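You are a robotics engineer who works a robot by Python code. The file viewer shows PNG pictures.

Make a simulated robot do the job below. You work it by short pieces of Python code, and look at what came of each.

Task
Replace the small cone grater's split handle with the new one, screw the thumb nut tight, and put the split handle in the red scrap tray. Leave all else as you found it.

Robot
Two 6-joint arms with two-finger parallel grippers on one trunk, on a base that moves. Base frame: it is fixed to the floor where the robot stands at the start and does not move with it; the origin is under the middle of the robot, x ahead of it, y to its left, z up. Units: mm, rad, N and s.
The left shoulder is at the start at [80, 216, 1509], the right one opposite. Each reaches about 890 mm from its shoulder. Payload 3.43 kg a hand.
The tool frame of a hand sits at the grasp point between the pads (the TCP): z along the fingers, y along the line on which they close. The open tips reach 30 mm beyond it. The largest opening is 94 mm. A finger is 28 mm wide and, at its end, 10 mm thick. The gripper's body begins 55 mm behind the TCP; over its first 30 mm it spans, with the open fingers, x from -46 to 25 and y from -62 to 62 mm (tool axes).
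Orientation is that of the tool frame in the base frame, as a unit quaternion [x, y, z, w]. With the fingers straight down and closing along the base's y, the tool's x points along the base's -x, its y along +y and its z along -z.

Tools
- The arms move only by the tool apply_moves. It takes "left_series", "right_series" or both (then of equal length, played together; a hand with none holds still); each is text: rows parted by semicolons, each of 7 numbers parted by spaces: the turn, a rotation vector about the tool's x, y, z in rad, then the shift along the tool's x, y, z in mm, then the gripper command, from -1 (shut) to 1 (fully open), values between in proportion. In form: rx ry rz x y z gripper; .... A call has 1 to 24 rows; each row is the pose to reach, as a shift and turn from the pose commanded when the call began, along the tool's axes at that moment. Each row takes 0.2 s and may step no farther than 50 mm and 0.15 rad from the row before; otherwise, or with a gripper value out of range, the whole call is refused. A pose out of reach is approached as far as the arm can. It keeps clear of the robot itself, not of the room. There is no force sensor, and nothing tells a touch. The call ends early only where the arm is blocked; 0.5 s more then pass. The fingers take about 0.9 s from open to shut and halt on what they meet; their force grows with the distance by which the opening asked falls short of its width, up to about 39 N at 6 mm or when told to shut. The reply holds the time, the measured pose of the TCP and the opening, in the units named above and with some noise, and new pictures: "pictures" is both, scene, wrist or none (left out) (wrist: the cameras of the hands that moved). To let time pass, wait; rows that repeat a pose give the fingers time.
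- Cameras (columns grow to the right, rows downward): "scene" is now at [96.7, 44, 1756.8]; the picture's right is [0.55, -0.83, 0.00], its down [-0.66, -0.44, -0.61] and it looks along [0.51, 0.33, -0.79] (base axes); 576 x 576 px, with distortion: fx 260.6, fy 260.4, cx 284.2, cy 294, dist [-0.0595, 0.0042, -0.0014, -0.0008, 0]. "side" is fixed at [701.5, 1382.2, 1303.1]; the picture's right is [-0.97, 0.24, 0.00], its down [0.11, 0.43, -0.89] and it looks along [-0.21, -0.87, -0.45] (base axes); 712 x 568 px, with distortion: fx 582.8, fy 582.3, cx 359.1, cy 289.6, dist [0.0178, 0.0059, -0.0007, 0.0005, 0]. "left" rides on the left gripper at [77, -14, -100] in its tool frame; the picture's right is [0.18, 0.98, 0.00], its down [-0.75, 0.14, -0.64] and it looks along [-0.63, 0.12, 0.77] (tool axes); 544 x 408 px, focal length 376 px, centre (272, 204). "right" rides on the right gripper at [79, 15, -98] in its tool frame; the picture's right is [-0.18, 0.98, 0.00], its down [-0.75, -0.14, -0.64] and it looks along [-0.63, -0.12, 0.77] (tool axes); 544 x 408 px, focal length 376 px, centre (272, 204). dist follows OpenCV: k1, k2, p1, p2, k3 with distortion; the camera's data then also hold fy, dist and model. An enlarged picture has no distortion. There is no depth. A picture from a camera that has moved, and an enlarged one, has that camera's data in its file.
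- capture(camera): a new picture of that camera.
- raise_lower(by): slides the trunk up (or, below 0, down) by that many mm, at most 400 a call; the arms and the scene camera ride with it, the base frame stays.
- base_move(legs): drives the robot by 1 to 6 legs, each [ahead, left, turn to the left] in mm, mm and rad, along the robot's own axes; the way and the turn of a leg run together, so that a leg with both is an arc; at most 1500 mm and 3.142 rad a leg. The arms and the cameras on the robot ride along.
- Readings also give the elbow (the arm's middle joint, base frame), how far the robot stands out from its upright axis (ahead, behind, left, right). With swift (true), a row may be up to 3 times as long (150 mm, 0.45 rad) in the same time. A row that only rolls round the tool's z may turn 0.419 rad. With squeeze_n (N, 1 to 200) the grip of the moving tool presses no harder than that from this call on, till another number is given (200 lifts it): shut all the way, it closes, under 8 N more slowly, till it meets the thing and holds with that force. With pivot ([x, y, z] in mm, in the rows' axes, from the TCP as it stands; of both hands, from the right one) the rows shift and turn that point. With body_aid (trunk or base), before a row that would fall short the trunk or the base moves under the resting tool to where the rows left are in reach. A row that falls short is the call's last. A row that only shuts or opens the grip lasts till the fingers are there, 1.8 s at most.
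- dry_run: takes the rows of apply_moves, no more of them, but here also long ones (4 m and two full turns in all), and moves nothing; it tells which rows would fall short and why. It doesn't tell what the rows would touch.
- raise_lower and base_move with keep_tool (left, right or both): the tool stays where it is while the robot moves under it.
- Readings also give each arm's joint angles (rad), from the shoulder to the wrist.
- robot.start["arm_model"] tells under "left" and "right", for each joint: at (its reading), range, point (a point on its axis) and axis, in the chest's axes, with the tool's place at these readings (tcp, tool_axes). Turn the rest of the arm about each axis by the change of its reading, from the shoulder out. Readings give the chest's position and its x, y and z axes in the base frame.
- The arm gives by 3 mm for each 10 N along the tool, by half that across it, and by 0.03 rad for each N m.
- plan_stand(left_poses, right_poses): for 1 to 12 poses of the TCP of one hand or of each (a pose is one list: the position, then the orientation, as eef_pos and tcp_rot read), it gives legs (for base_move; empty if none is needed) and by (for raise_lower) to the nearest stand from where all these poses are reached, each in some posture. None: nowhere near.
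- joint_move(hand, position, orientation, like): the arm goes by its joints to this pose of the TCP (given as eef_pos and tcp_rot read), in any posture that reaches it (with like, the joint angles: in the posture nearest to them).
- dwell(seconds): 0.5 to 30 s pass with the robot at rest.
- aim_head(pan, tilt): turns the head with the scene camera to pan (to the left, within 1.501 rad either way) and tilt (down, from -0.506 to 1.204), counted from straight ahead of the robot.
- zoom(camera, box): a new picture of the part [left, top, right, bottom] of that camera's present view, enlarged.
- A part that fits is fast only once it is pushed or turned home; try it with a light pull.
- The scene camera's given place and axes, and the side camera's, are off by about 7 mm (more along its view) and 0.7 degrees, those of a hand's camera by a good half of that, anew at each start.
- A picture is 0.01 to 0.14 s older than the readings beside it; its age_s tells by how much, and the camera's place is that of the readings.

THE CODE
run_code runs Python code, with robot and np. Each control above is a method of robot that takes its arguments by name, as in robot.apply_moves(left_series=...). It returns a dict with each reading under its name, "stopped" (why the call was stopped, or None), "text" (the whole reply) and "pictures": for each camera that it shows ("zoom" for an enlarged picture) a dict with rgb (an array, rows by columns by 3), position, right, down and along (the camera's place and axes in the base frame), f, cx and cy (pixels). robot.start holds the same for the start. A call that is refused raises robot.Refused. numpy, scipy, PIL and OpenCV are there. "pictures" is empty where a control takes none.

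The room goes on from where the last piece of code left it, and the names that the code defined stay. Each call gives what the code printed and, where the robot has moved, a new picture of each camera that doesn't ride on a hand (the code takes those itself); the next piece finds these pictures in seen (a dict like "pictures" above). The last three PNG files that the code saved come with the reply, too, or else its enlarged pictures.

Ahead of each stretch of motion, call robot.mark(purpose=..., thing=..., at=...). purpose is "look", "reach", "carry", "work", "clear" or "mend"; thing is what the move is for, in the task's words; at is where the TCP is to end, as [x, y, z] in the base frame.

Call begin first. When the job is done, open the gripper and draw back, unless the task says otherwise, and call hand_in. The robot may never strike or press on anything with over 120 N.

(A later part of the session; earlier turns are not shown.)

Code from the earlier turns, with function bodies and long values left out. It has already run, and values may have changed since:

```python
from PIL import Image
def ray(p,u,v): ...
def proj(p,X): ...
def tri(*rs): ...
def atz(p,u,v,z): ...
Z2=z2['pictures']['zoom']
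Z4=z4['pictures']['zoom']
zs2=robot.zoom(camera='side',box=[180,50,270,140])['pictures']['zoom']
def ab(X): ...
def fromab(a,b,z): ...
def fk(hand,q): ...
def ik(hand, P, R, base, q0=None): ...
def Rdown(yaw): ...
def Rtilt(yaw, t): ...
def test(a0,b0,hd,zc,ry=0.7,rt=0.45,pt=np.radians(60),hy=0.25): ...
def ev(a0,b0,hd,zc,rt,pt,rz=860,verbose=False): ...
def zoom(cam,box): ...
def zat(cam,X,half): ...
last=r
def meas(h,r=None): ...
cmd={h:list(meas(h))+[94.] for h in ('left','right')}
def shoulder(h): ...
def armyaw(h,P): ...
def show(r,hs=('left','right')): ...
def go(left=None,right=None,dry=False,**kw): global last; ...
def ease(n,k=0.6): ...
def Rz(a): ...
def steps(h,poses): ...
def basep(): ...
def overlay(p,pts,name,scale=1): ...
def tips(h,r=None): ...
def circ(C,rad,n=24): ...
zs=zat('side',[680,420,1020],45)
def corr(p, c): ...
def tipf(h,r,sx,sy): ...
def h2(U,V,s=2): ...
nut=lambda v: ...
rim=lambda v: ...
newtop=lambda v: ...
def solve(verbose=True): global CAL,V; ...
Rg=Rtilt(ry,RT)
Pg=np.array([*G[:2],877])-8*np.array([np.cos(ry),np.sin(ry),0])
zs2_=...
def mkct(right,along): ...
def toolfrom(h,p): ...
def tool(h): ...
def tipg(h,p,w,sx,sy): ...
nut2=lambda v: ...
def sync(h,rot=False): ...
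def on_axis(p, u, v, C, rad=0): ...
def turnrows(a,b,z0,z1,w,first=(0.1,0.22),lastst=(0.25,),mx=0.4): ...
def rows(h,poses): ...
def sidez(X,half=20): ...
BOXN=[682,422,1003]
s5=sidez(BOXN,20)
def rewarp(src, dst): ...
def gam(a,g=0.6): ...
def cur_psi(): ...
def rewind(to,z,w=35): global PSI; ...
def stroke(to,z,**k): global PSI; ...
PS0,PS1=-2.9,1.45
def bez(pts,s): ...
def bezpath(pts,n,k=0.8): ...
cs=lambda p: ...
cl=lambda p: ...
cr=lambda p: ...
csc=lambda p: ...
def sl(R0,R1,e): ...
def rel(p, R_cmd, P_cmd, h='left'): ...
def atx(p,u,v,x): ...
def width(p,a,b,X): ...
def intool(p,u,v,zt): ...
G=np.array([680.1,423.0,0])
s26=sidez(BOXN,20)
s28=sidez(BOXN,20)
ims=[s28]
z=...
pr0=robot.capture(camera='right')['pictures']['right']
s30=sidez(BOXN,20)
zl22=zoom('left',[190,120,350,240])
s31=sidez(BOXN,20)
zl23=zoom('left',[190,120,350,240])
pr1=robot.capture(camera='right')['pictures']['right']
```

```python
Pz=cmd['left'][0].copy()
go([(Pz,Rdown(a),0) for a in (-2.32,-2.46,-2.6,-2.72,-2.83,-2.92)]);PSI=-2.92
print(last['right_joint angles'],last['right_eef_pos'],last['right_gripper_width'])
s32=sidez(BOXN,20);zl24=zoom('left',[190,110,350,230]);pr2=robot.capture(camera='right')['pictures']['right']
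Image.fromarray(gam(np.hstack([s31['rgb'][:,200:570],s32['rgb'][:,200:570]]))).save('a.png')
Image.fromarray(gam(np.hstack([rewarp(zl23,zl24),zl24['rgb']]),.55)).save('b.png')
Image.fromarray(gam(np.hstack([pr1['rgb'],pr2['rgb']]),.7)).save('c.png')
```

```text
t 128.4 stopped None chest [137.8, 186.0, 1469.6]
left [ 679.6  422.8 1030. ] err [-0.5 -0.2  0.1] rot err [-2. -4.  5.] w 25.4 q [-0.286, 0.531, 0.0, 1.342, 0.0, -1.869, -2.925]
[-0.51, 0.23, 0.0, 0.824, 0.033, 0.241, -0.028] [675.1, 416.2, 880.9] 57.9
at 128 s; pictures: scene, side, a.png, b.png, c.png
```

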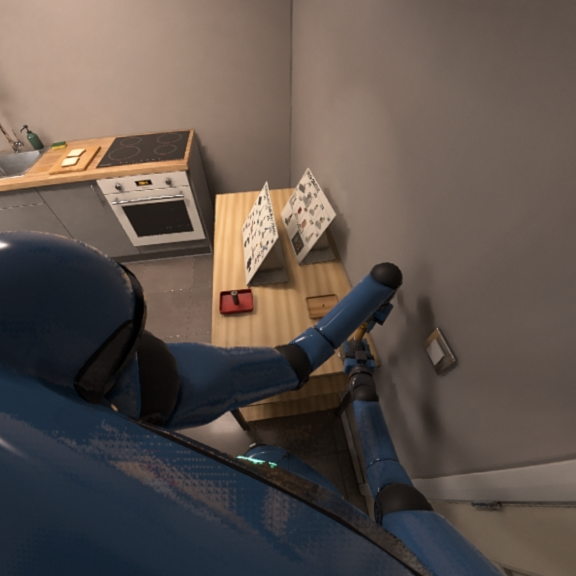

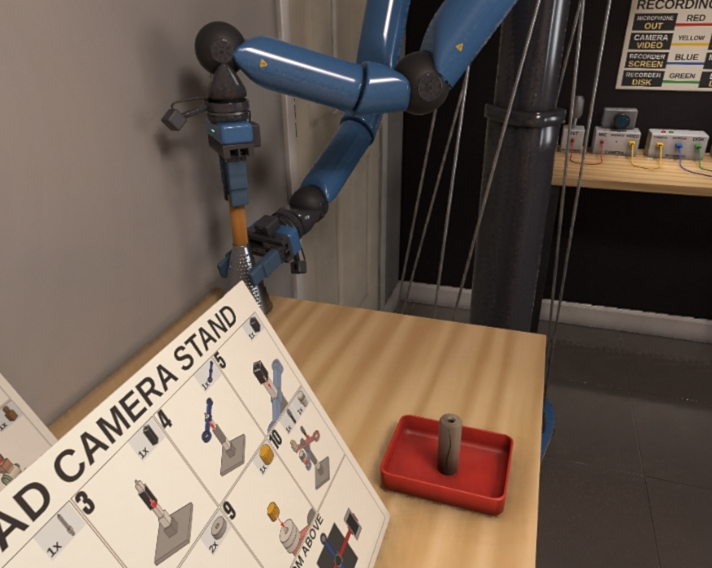

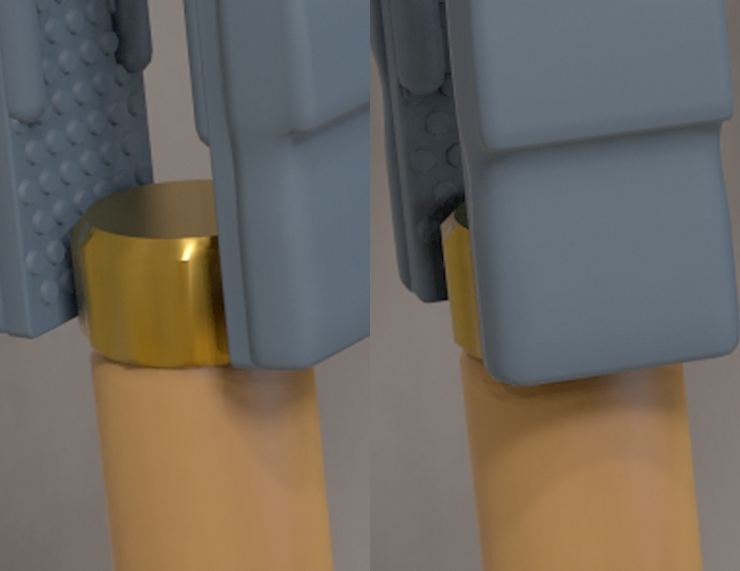

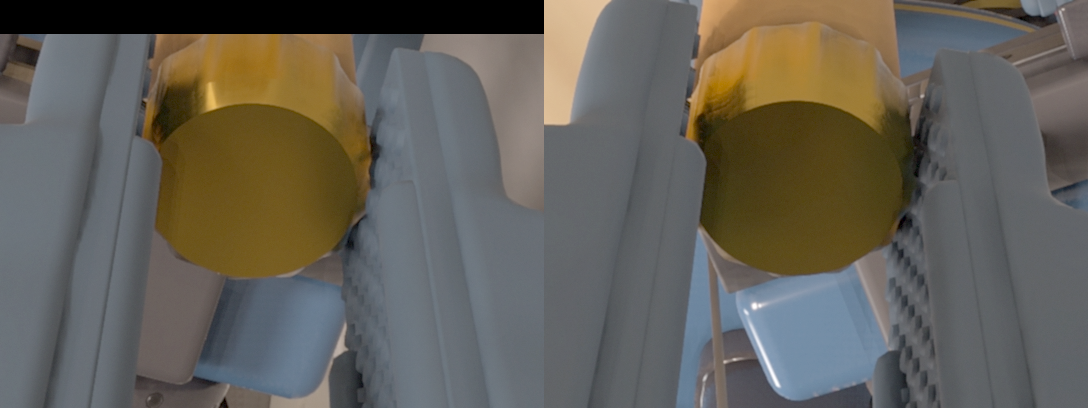

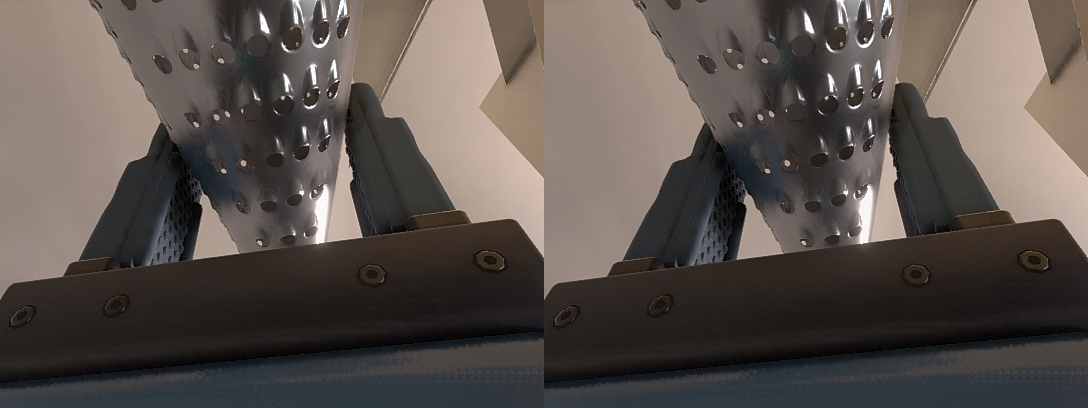

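```python
robot.mark(purpose='work',thing='thumb nut (screw tight)',at=[*G[:2],1030.0])
rewind(0.22,1030.0)
zA=zoom('left',[190,105,350,225])
Pz=cmd['left'][0].copy()
go([(Pz,Rdown(a),0) for a in (0.13,0.02,-0.08,-0.16)]);PSI=-0.16
print(last['right_joint angles'],last['right_eef_pos'],last['right_gripper_width'])
zB=zoom('left',[190,105,350,225]);pr3=robot.capture(camera='right')['pictures']['right']
Image.fromarray(gam(np.hstack([zA['rgb'],zB['rgb']]),.55)).save('b.png')
Image.fromarray(gam(np.hstack([pr2['rgb'],pr3['rgb']]),.7)).save('c.png')
```

```text
t 131.7 stopped None chest [138.4, 185.6, 1469.6]
left [ 678.9  421.7 1029.9] err [-1.2 -1.3 -0.1] rot err [ 6. -1.  2.] w 25.4 q [-0.286, 0.529, 0.0, 1.342, -0.003, -1.869, 0.211]
t 133.0 stopped None chest [138.0, 185.8, 1469.6]
left [ 678.8  421.3 1030. ] err [-1.3 -1.7  0. ] rot err [ 0.  2. 10.] w 25.4 q [-0.286, 0.531, 0.0, 1.337, 0.0, -1.871, -0.161]
[-0.51, 0.229, 0.0, 0.826, 0.038, 0.239, -0.033] [675.2, 415.5, 881.7] 57.9
at 133 s; pictures: scene, side, b.png, c.png
```

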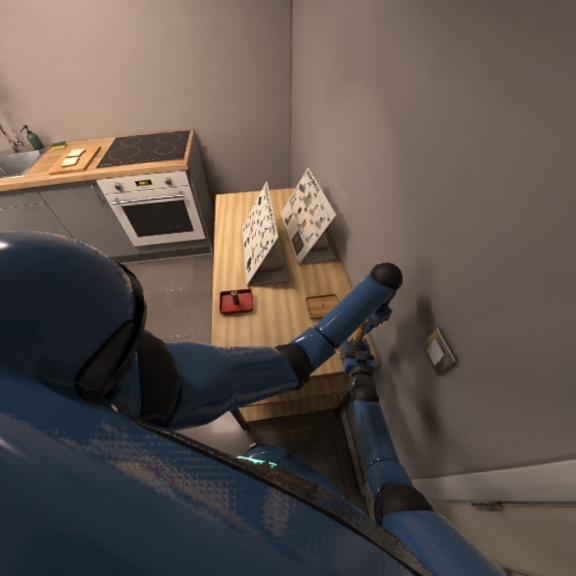

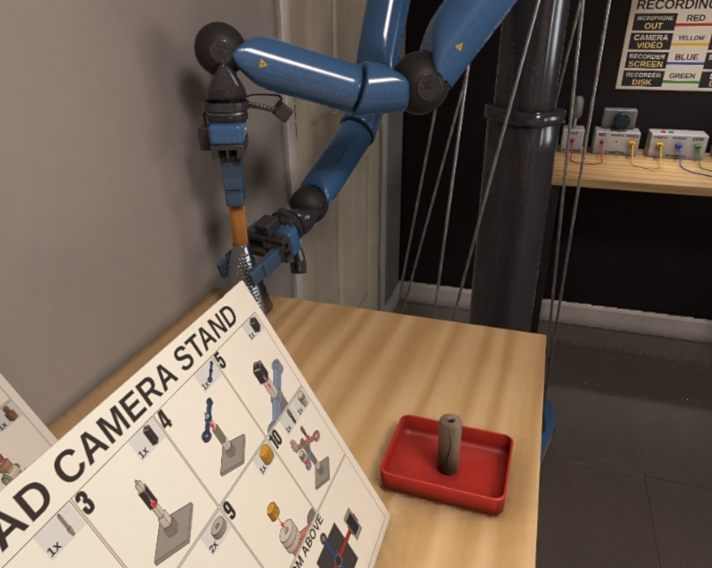

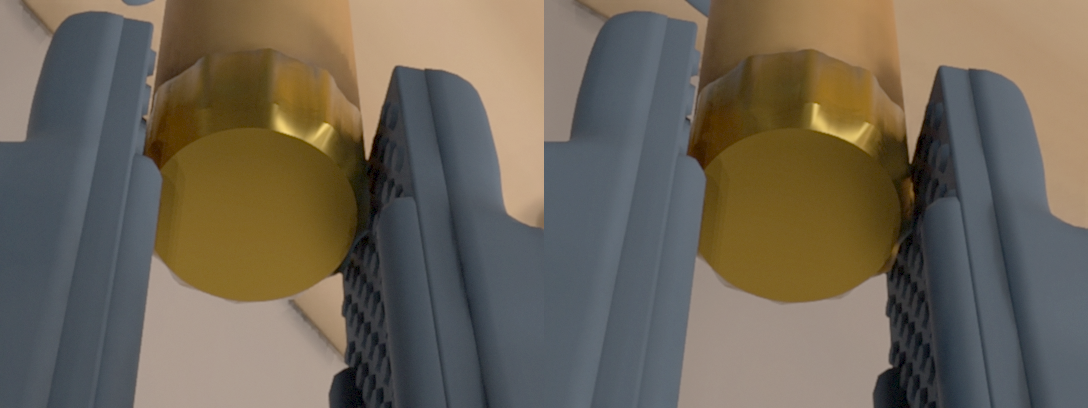

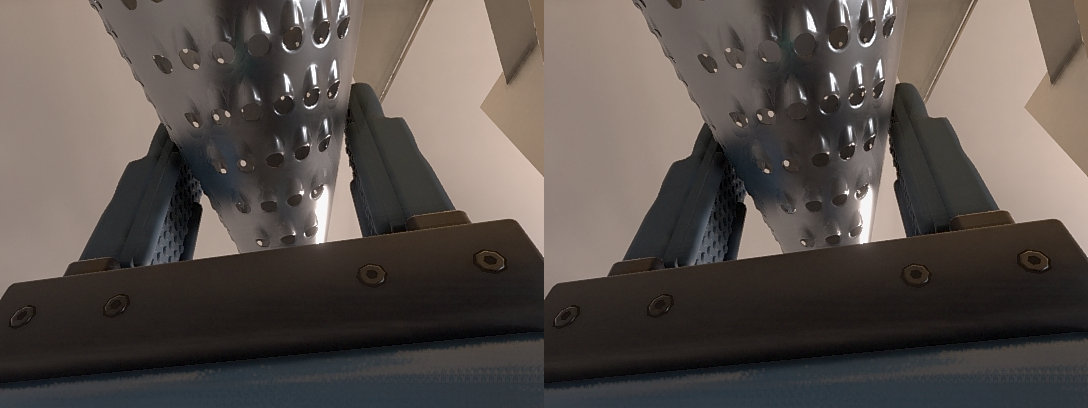

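```python
go([(Pz,Rdown(a),0) for a in (-0.24,-0.34,-0.44,-0.52)]);PSI=-0.52
print(last['right_joint angles'],last['right_eef_pos'],last['right_gripper_width'])
zC=zoom('left',[190,105,350,225]);pr4=robot.capture(camera='right')['pictures']['right']
Image.fromarray(gam(np.hstack([zB['rgb'],zC['rgb']]),.55)).save('b.png')
Image.fromarray(gam(np.hstack([pr3['rgb'],pr4['rgb']]),.7)).save('c.png')
```

```text
t 134.1 stopped None chest [138.0, 185.9, 1469.6]
left [ 678.7  421.3 1029.9] err [-1.4 -1.7 -0.1] rot err [-2. -1. 15.] w 25.6 q [-0.286, 0.529, 0.0, 1.342, 0.002, -1.869, -0.517]
[-0.51, 0.229, 0.0, 0.824, 0.044, 0.241, -0.04] [675.5, 415.4, 881.8] 57.9
at 134 s; pictures: scene, side, b.png, c.png
```

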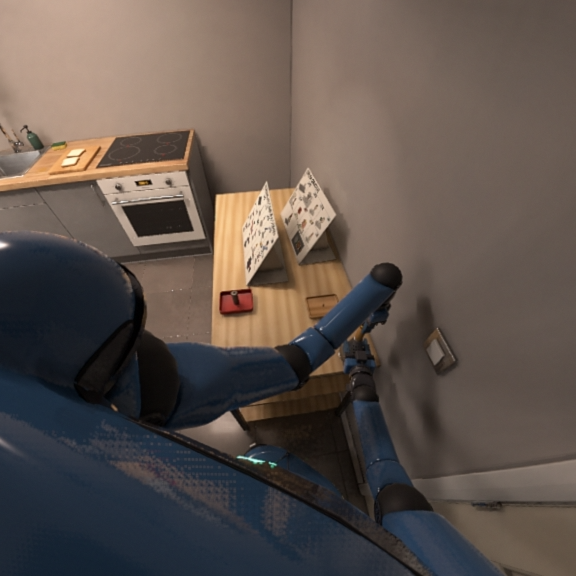

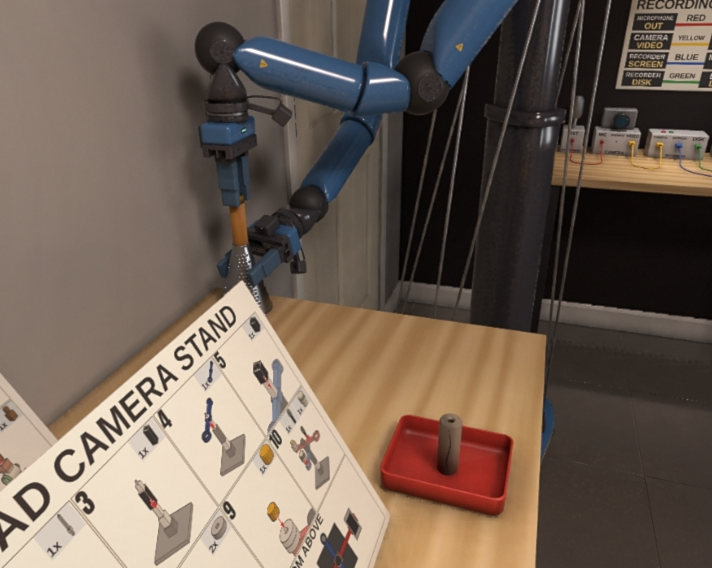

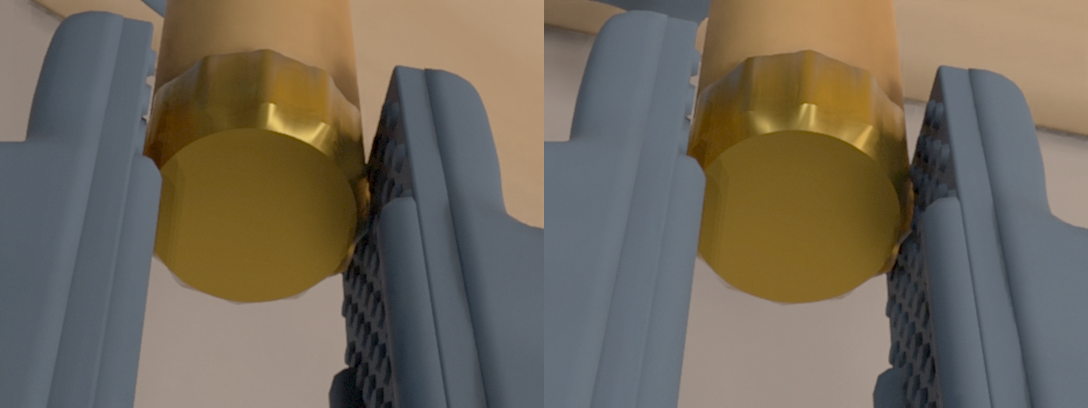

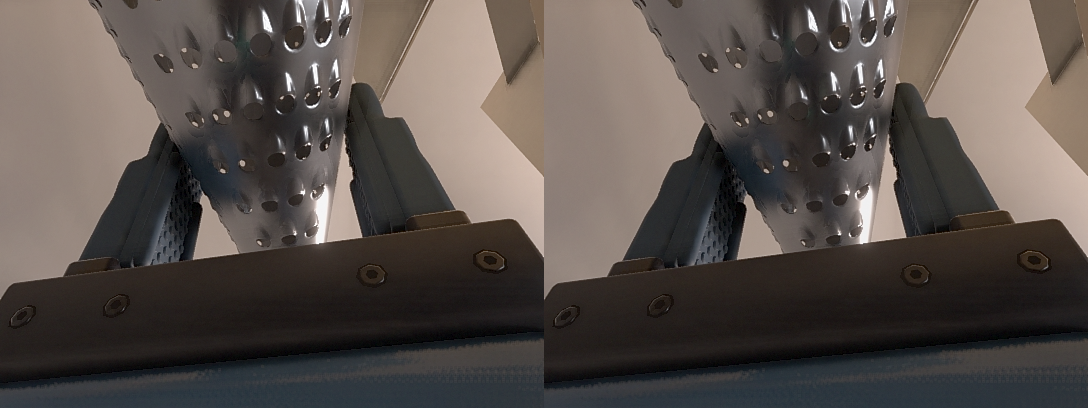

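```python
go([(Pz,Rdown(a),0) for a in (-0.6,-0.7,-0.8,-0.88)]);PSI=-0.88
print(last['right_joint angles'],last['right_eef_pos'],last['right_gripper_width'])
zD=zoom('left',[190,105,350,225]);pr5=robot.capture(camera='right')['pictures']['right']
Image.fromarray(gam(np.hstack([zC['rgb'],zD['rgb']]),.55)).save('b.png')
Image.fromarray(gam(np.hstack([pr4['rgb'],pr5['rgb']]),.7)).save('c.png')
s33=sidez(BOXN,20)
Image.fromarray(gam(np.hstack([rewarp(zs2_,s33)[:,200:570],s33['rgb'][:,200:570]]))).save('a.png')
```

```text
t 135.2 stopped None chest [138.0, 185.6, 1469.6]
left [ 678.4  422.  1030. ] err [-1.7 -1.   0. ] rot err [-0.  4.  6.] w 26.2 q [-0.284, 0.531, 0.0, 1.339, -0.002, -1.873, -0.887]
[-0.506, 0.23, 0.0, 0.824, 0.021, 0.241, -0.017] [676.1, 415.9, 881.5] 57.9
at 135 s; pictures: scene, side, b.png, c.png, a.png
```

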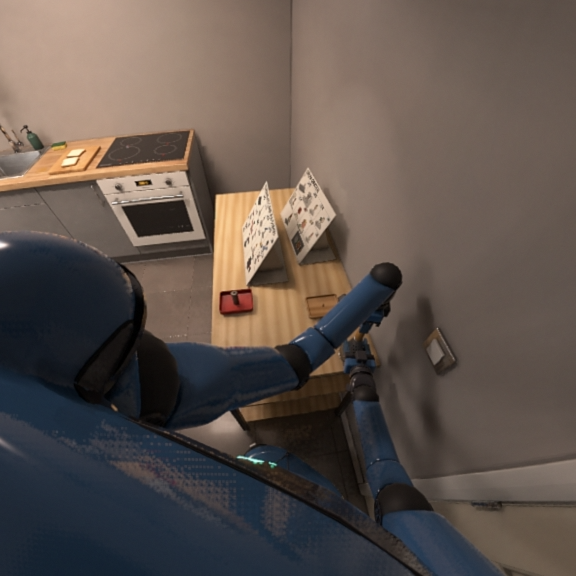

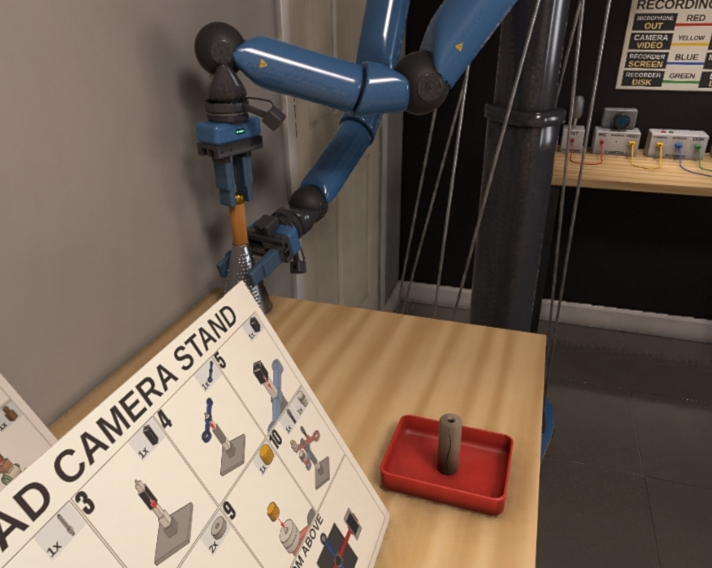

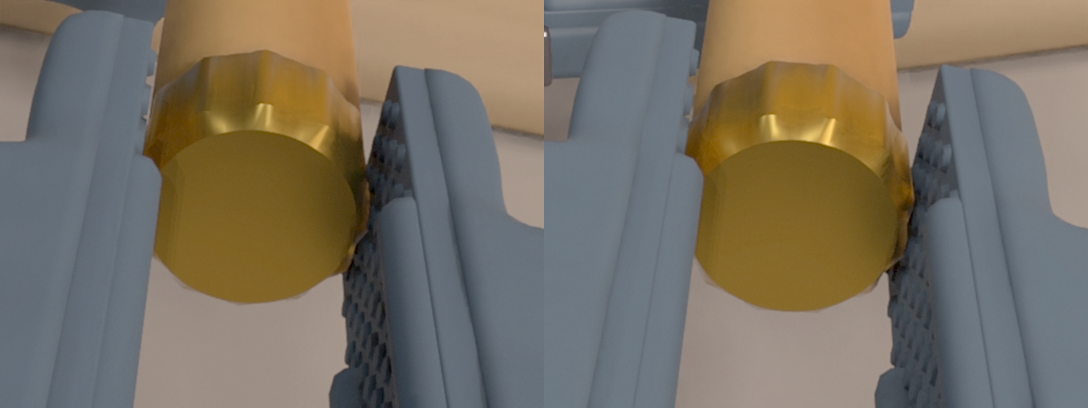

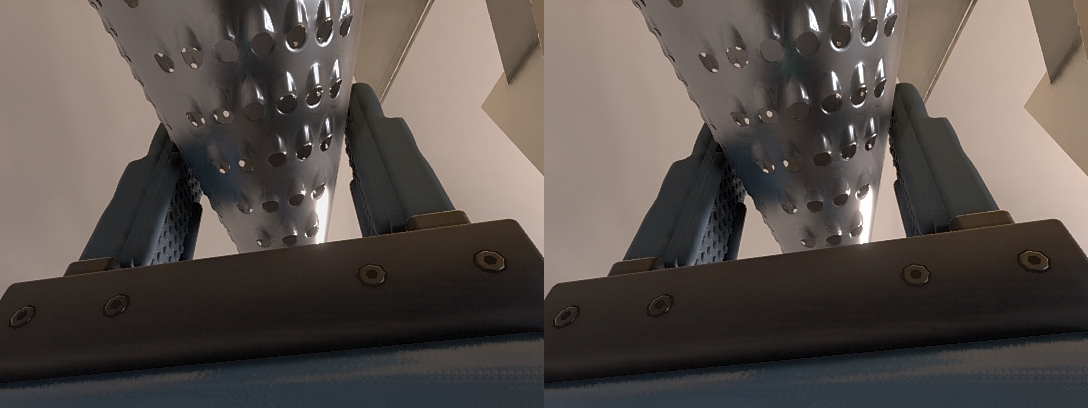

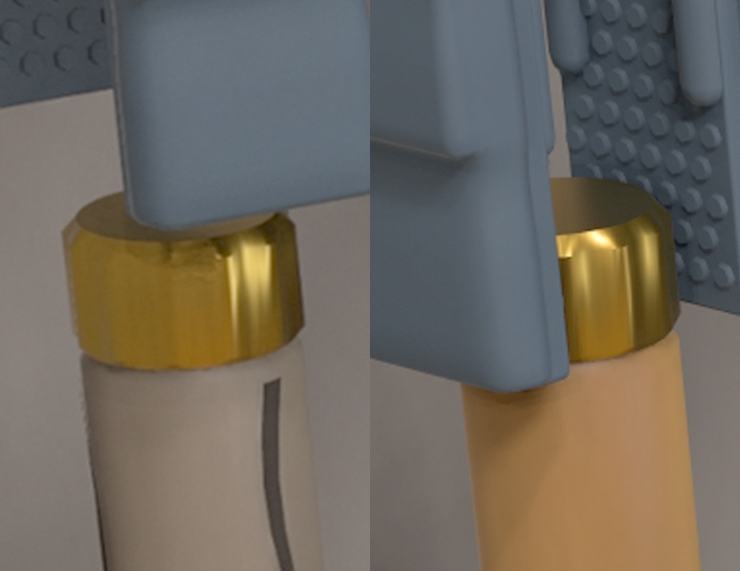

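```python
Lf=np.array([590.,560.,1025.]);Rf=Pg-95*Rg[:,2]
robot.mark(purpose='clear',thing='thumb nut and small cone grater',at=Lf.tolist())
Rl=cmd['left'][1]
go([(Pz,Rl,44)])
s34=sidez(BOXN,20)
go(right=[(Pg,Rg,80)])
path=bezpath([Pz,Pz+[0,0,42],Pz+[-30,45,30],Lf],8,0.8)
Ls=[(P,Rdown(PSI+0.4*e),44+50*e) for P,e in path]
Rs=[(Pg+(Rf-Pg)*e,Rg,min(94,82+40*e)) for e in ease(8,0.8)]
print(steps('left',Ls));print([np.round(l[0]).tolist() for l in Ls])
d=go(Ls,Rs,dry=True)
if 'short' not in d['text']:
    go(Ls,Rs)
    s35=sidez(BOXN,20);s36=zoom('side',[180,180,320,320]);n5=zat('scene',[640,640,850],90)
    Image.fromarray(gam(np.hstack([rewarp(zs,s35)[:,200:570],s35['rgb'][:,200:570]]))).save('a.png')
    Image.fromarray(gam(np.hstack([Z2['rgb'][:,150:520],s36['rgb'][:,150:520]]),.8)).save('b.png')
    Image.fromarray(gam(n5['rgb'],.8)).save('c.png')
```

```text
t 136.0 stopped None chest [138.2, 185.5, 1469.6]
left [ 678.8  422.  1030.1] err [-1.3 -1.   0.1] rot err [ 2.  4. -3.] w 43.9 q [-0.286, 0.531, 0.0, 1.339, -0.002, -1.873, -0.895]
t 136.8 stopped None chest [137.2, 186.9, 1471.2]
right [674.2 415.5 878.3] err [-2.2 -1.   1.3] rot err [ 1.  1. -1.] w 79.8 q [-0.508, 0.234, 0.0, 0.81, 0.017, 0.25, -0.016]
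(np.float64(32.77215718641363), 0.07122934917841427)
[[679.0, 424.0, 1040.0], [672.0, 436.0, 1054.0], [656.0, 459.0, 1056.0], [638.0, 486.0, 1051.0], [621.0, 513.0, 1042.0], [606.0, 535.0, 1034.0], [595.0, 552.0, 1028.0], [590.0, 560.0, 1025.0]]
every row is in reach
t 139.0 stopped None chest [138.1, 186.8, 1470.1]
left [ 592.2  559.6 1025.4] err [ 2.2 -0.4  0.4] rot err [-4. -1. -3.] w 94.0 q [0.019, 0.344, 0.0, 1.621, 0.003, -1.967, -0.798]
right [611.9 351.2 906. ] err [-1.   0.3  2.7] rot err [-1.  2.  1.] w 93.9 q [-0.51, -0.103, 0.0, 1.323, 0.079, 0.072, -0.075]
at 139 s; pictures: scene, side, a.png, b.png, c.png
```

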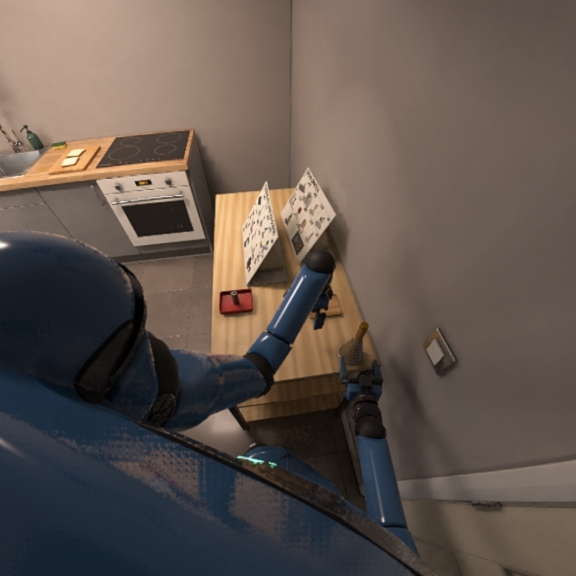

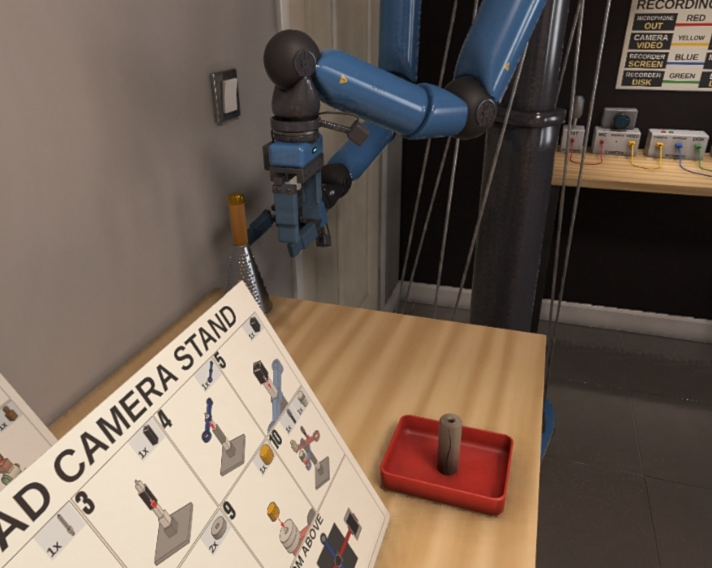

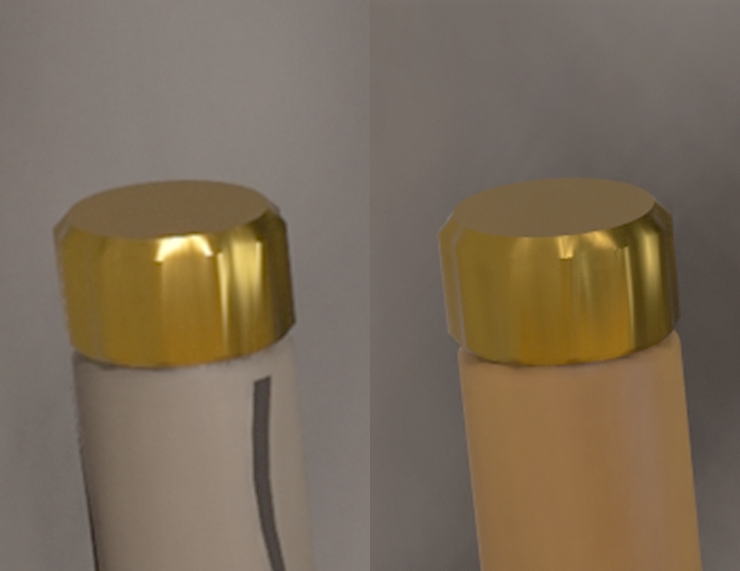

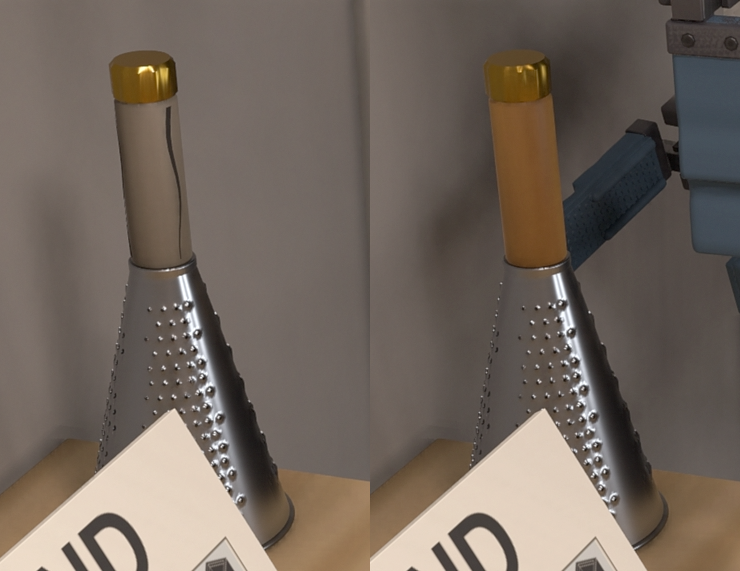

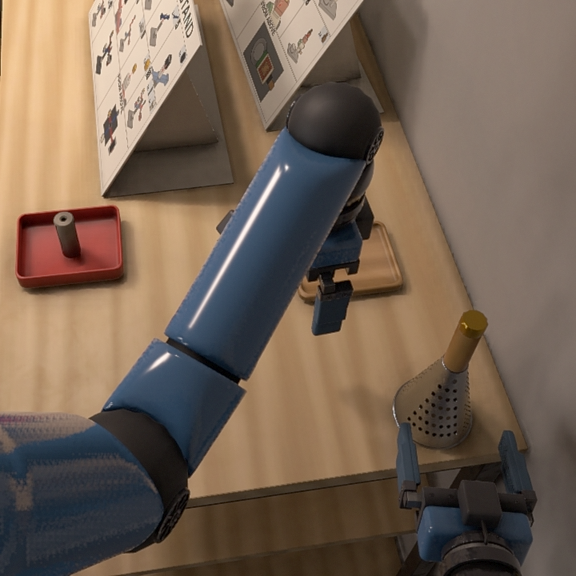

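```python
e1=zoom('side',[180,50,270,140]);e2=zoom('side',[360,380,560,540])
Image.fromarray(gam(np.hstack([zs2['rgb'][:,200:520],e1['rgb'][:,200:520]]),.7)).save('a.png')
Image.fromarray(np.hstack([Z4['rgb'][:,40:600],e2['rgb'][:,40:600]])).save('b.png')
```

```text
at 139 s; pictures: a.png, b.png
```

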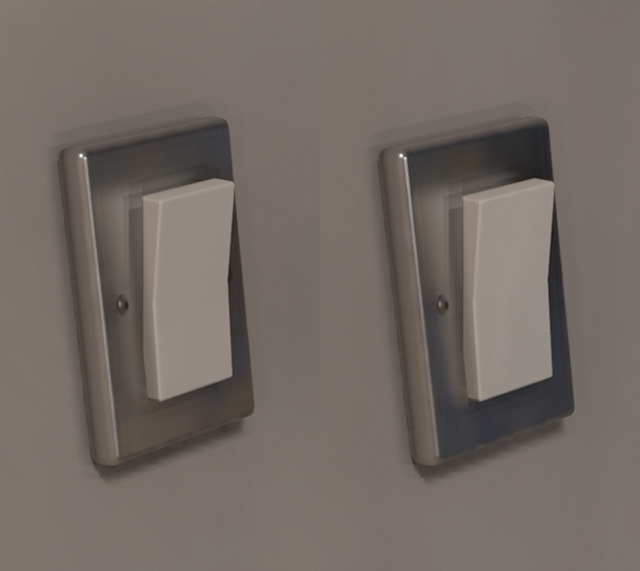

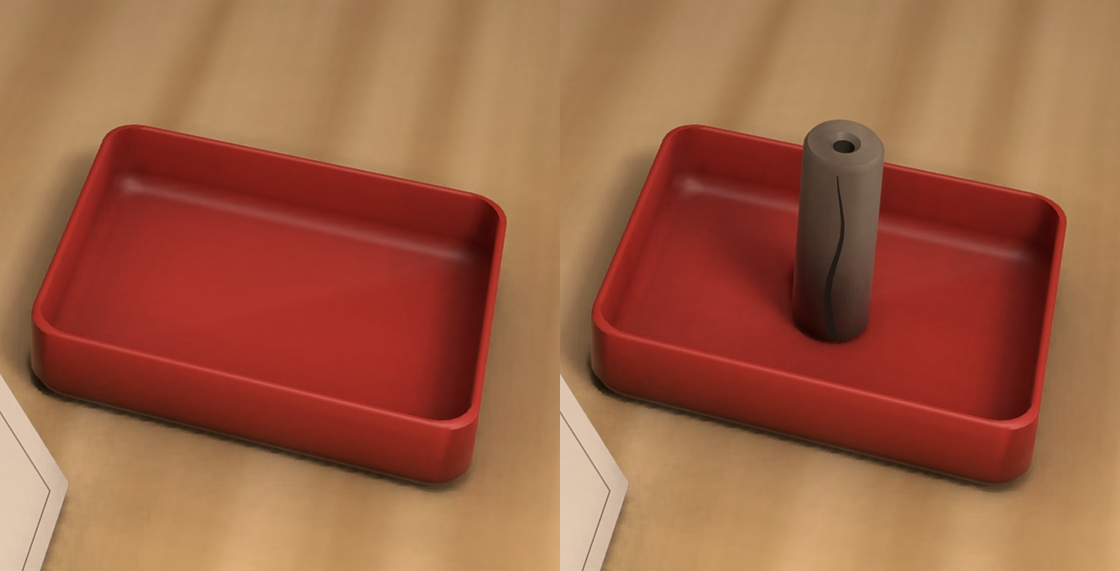

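Request:
hand_in()

```text
Handed in.
```

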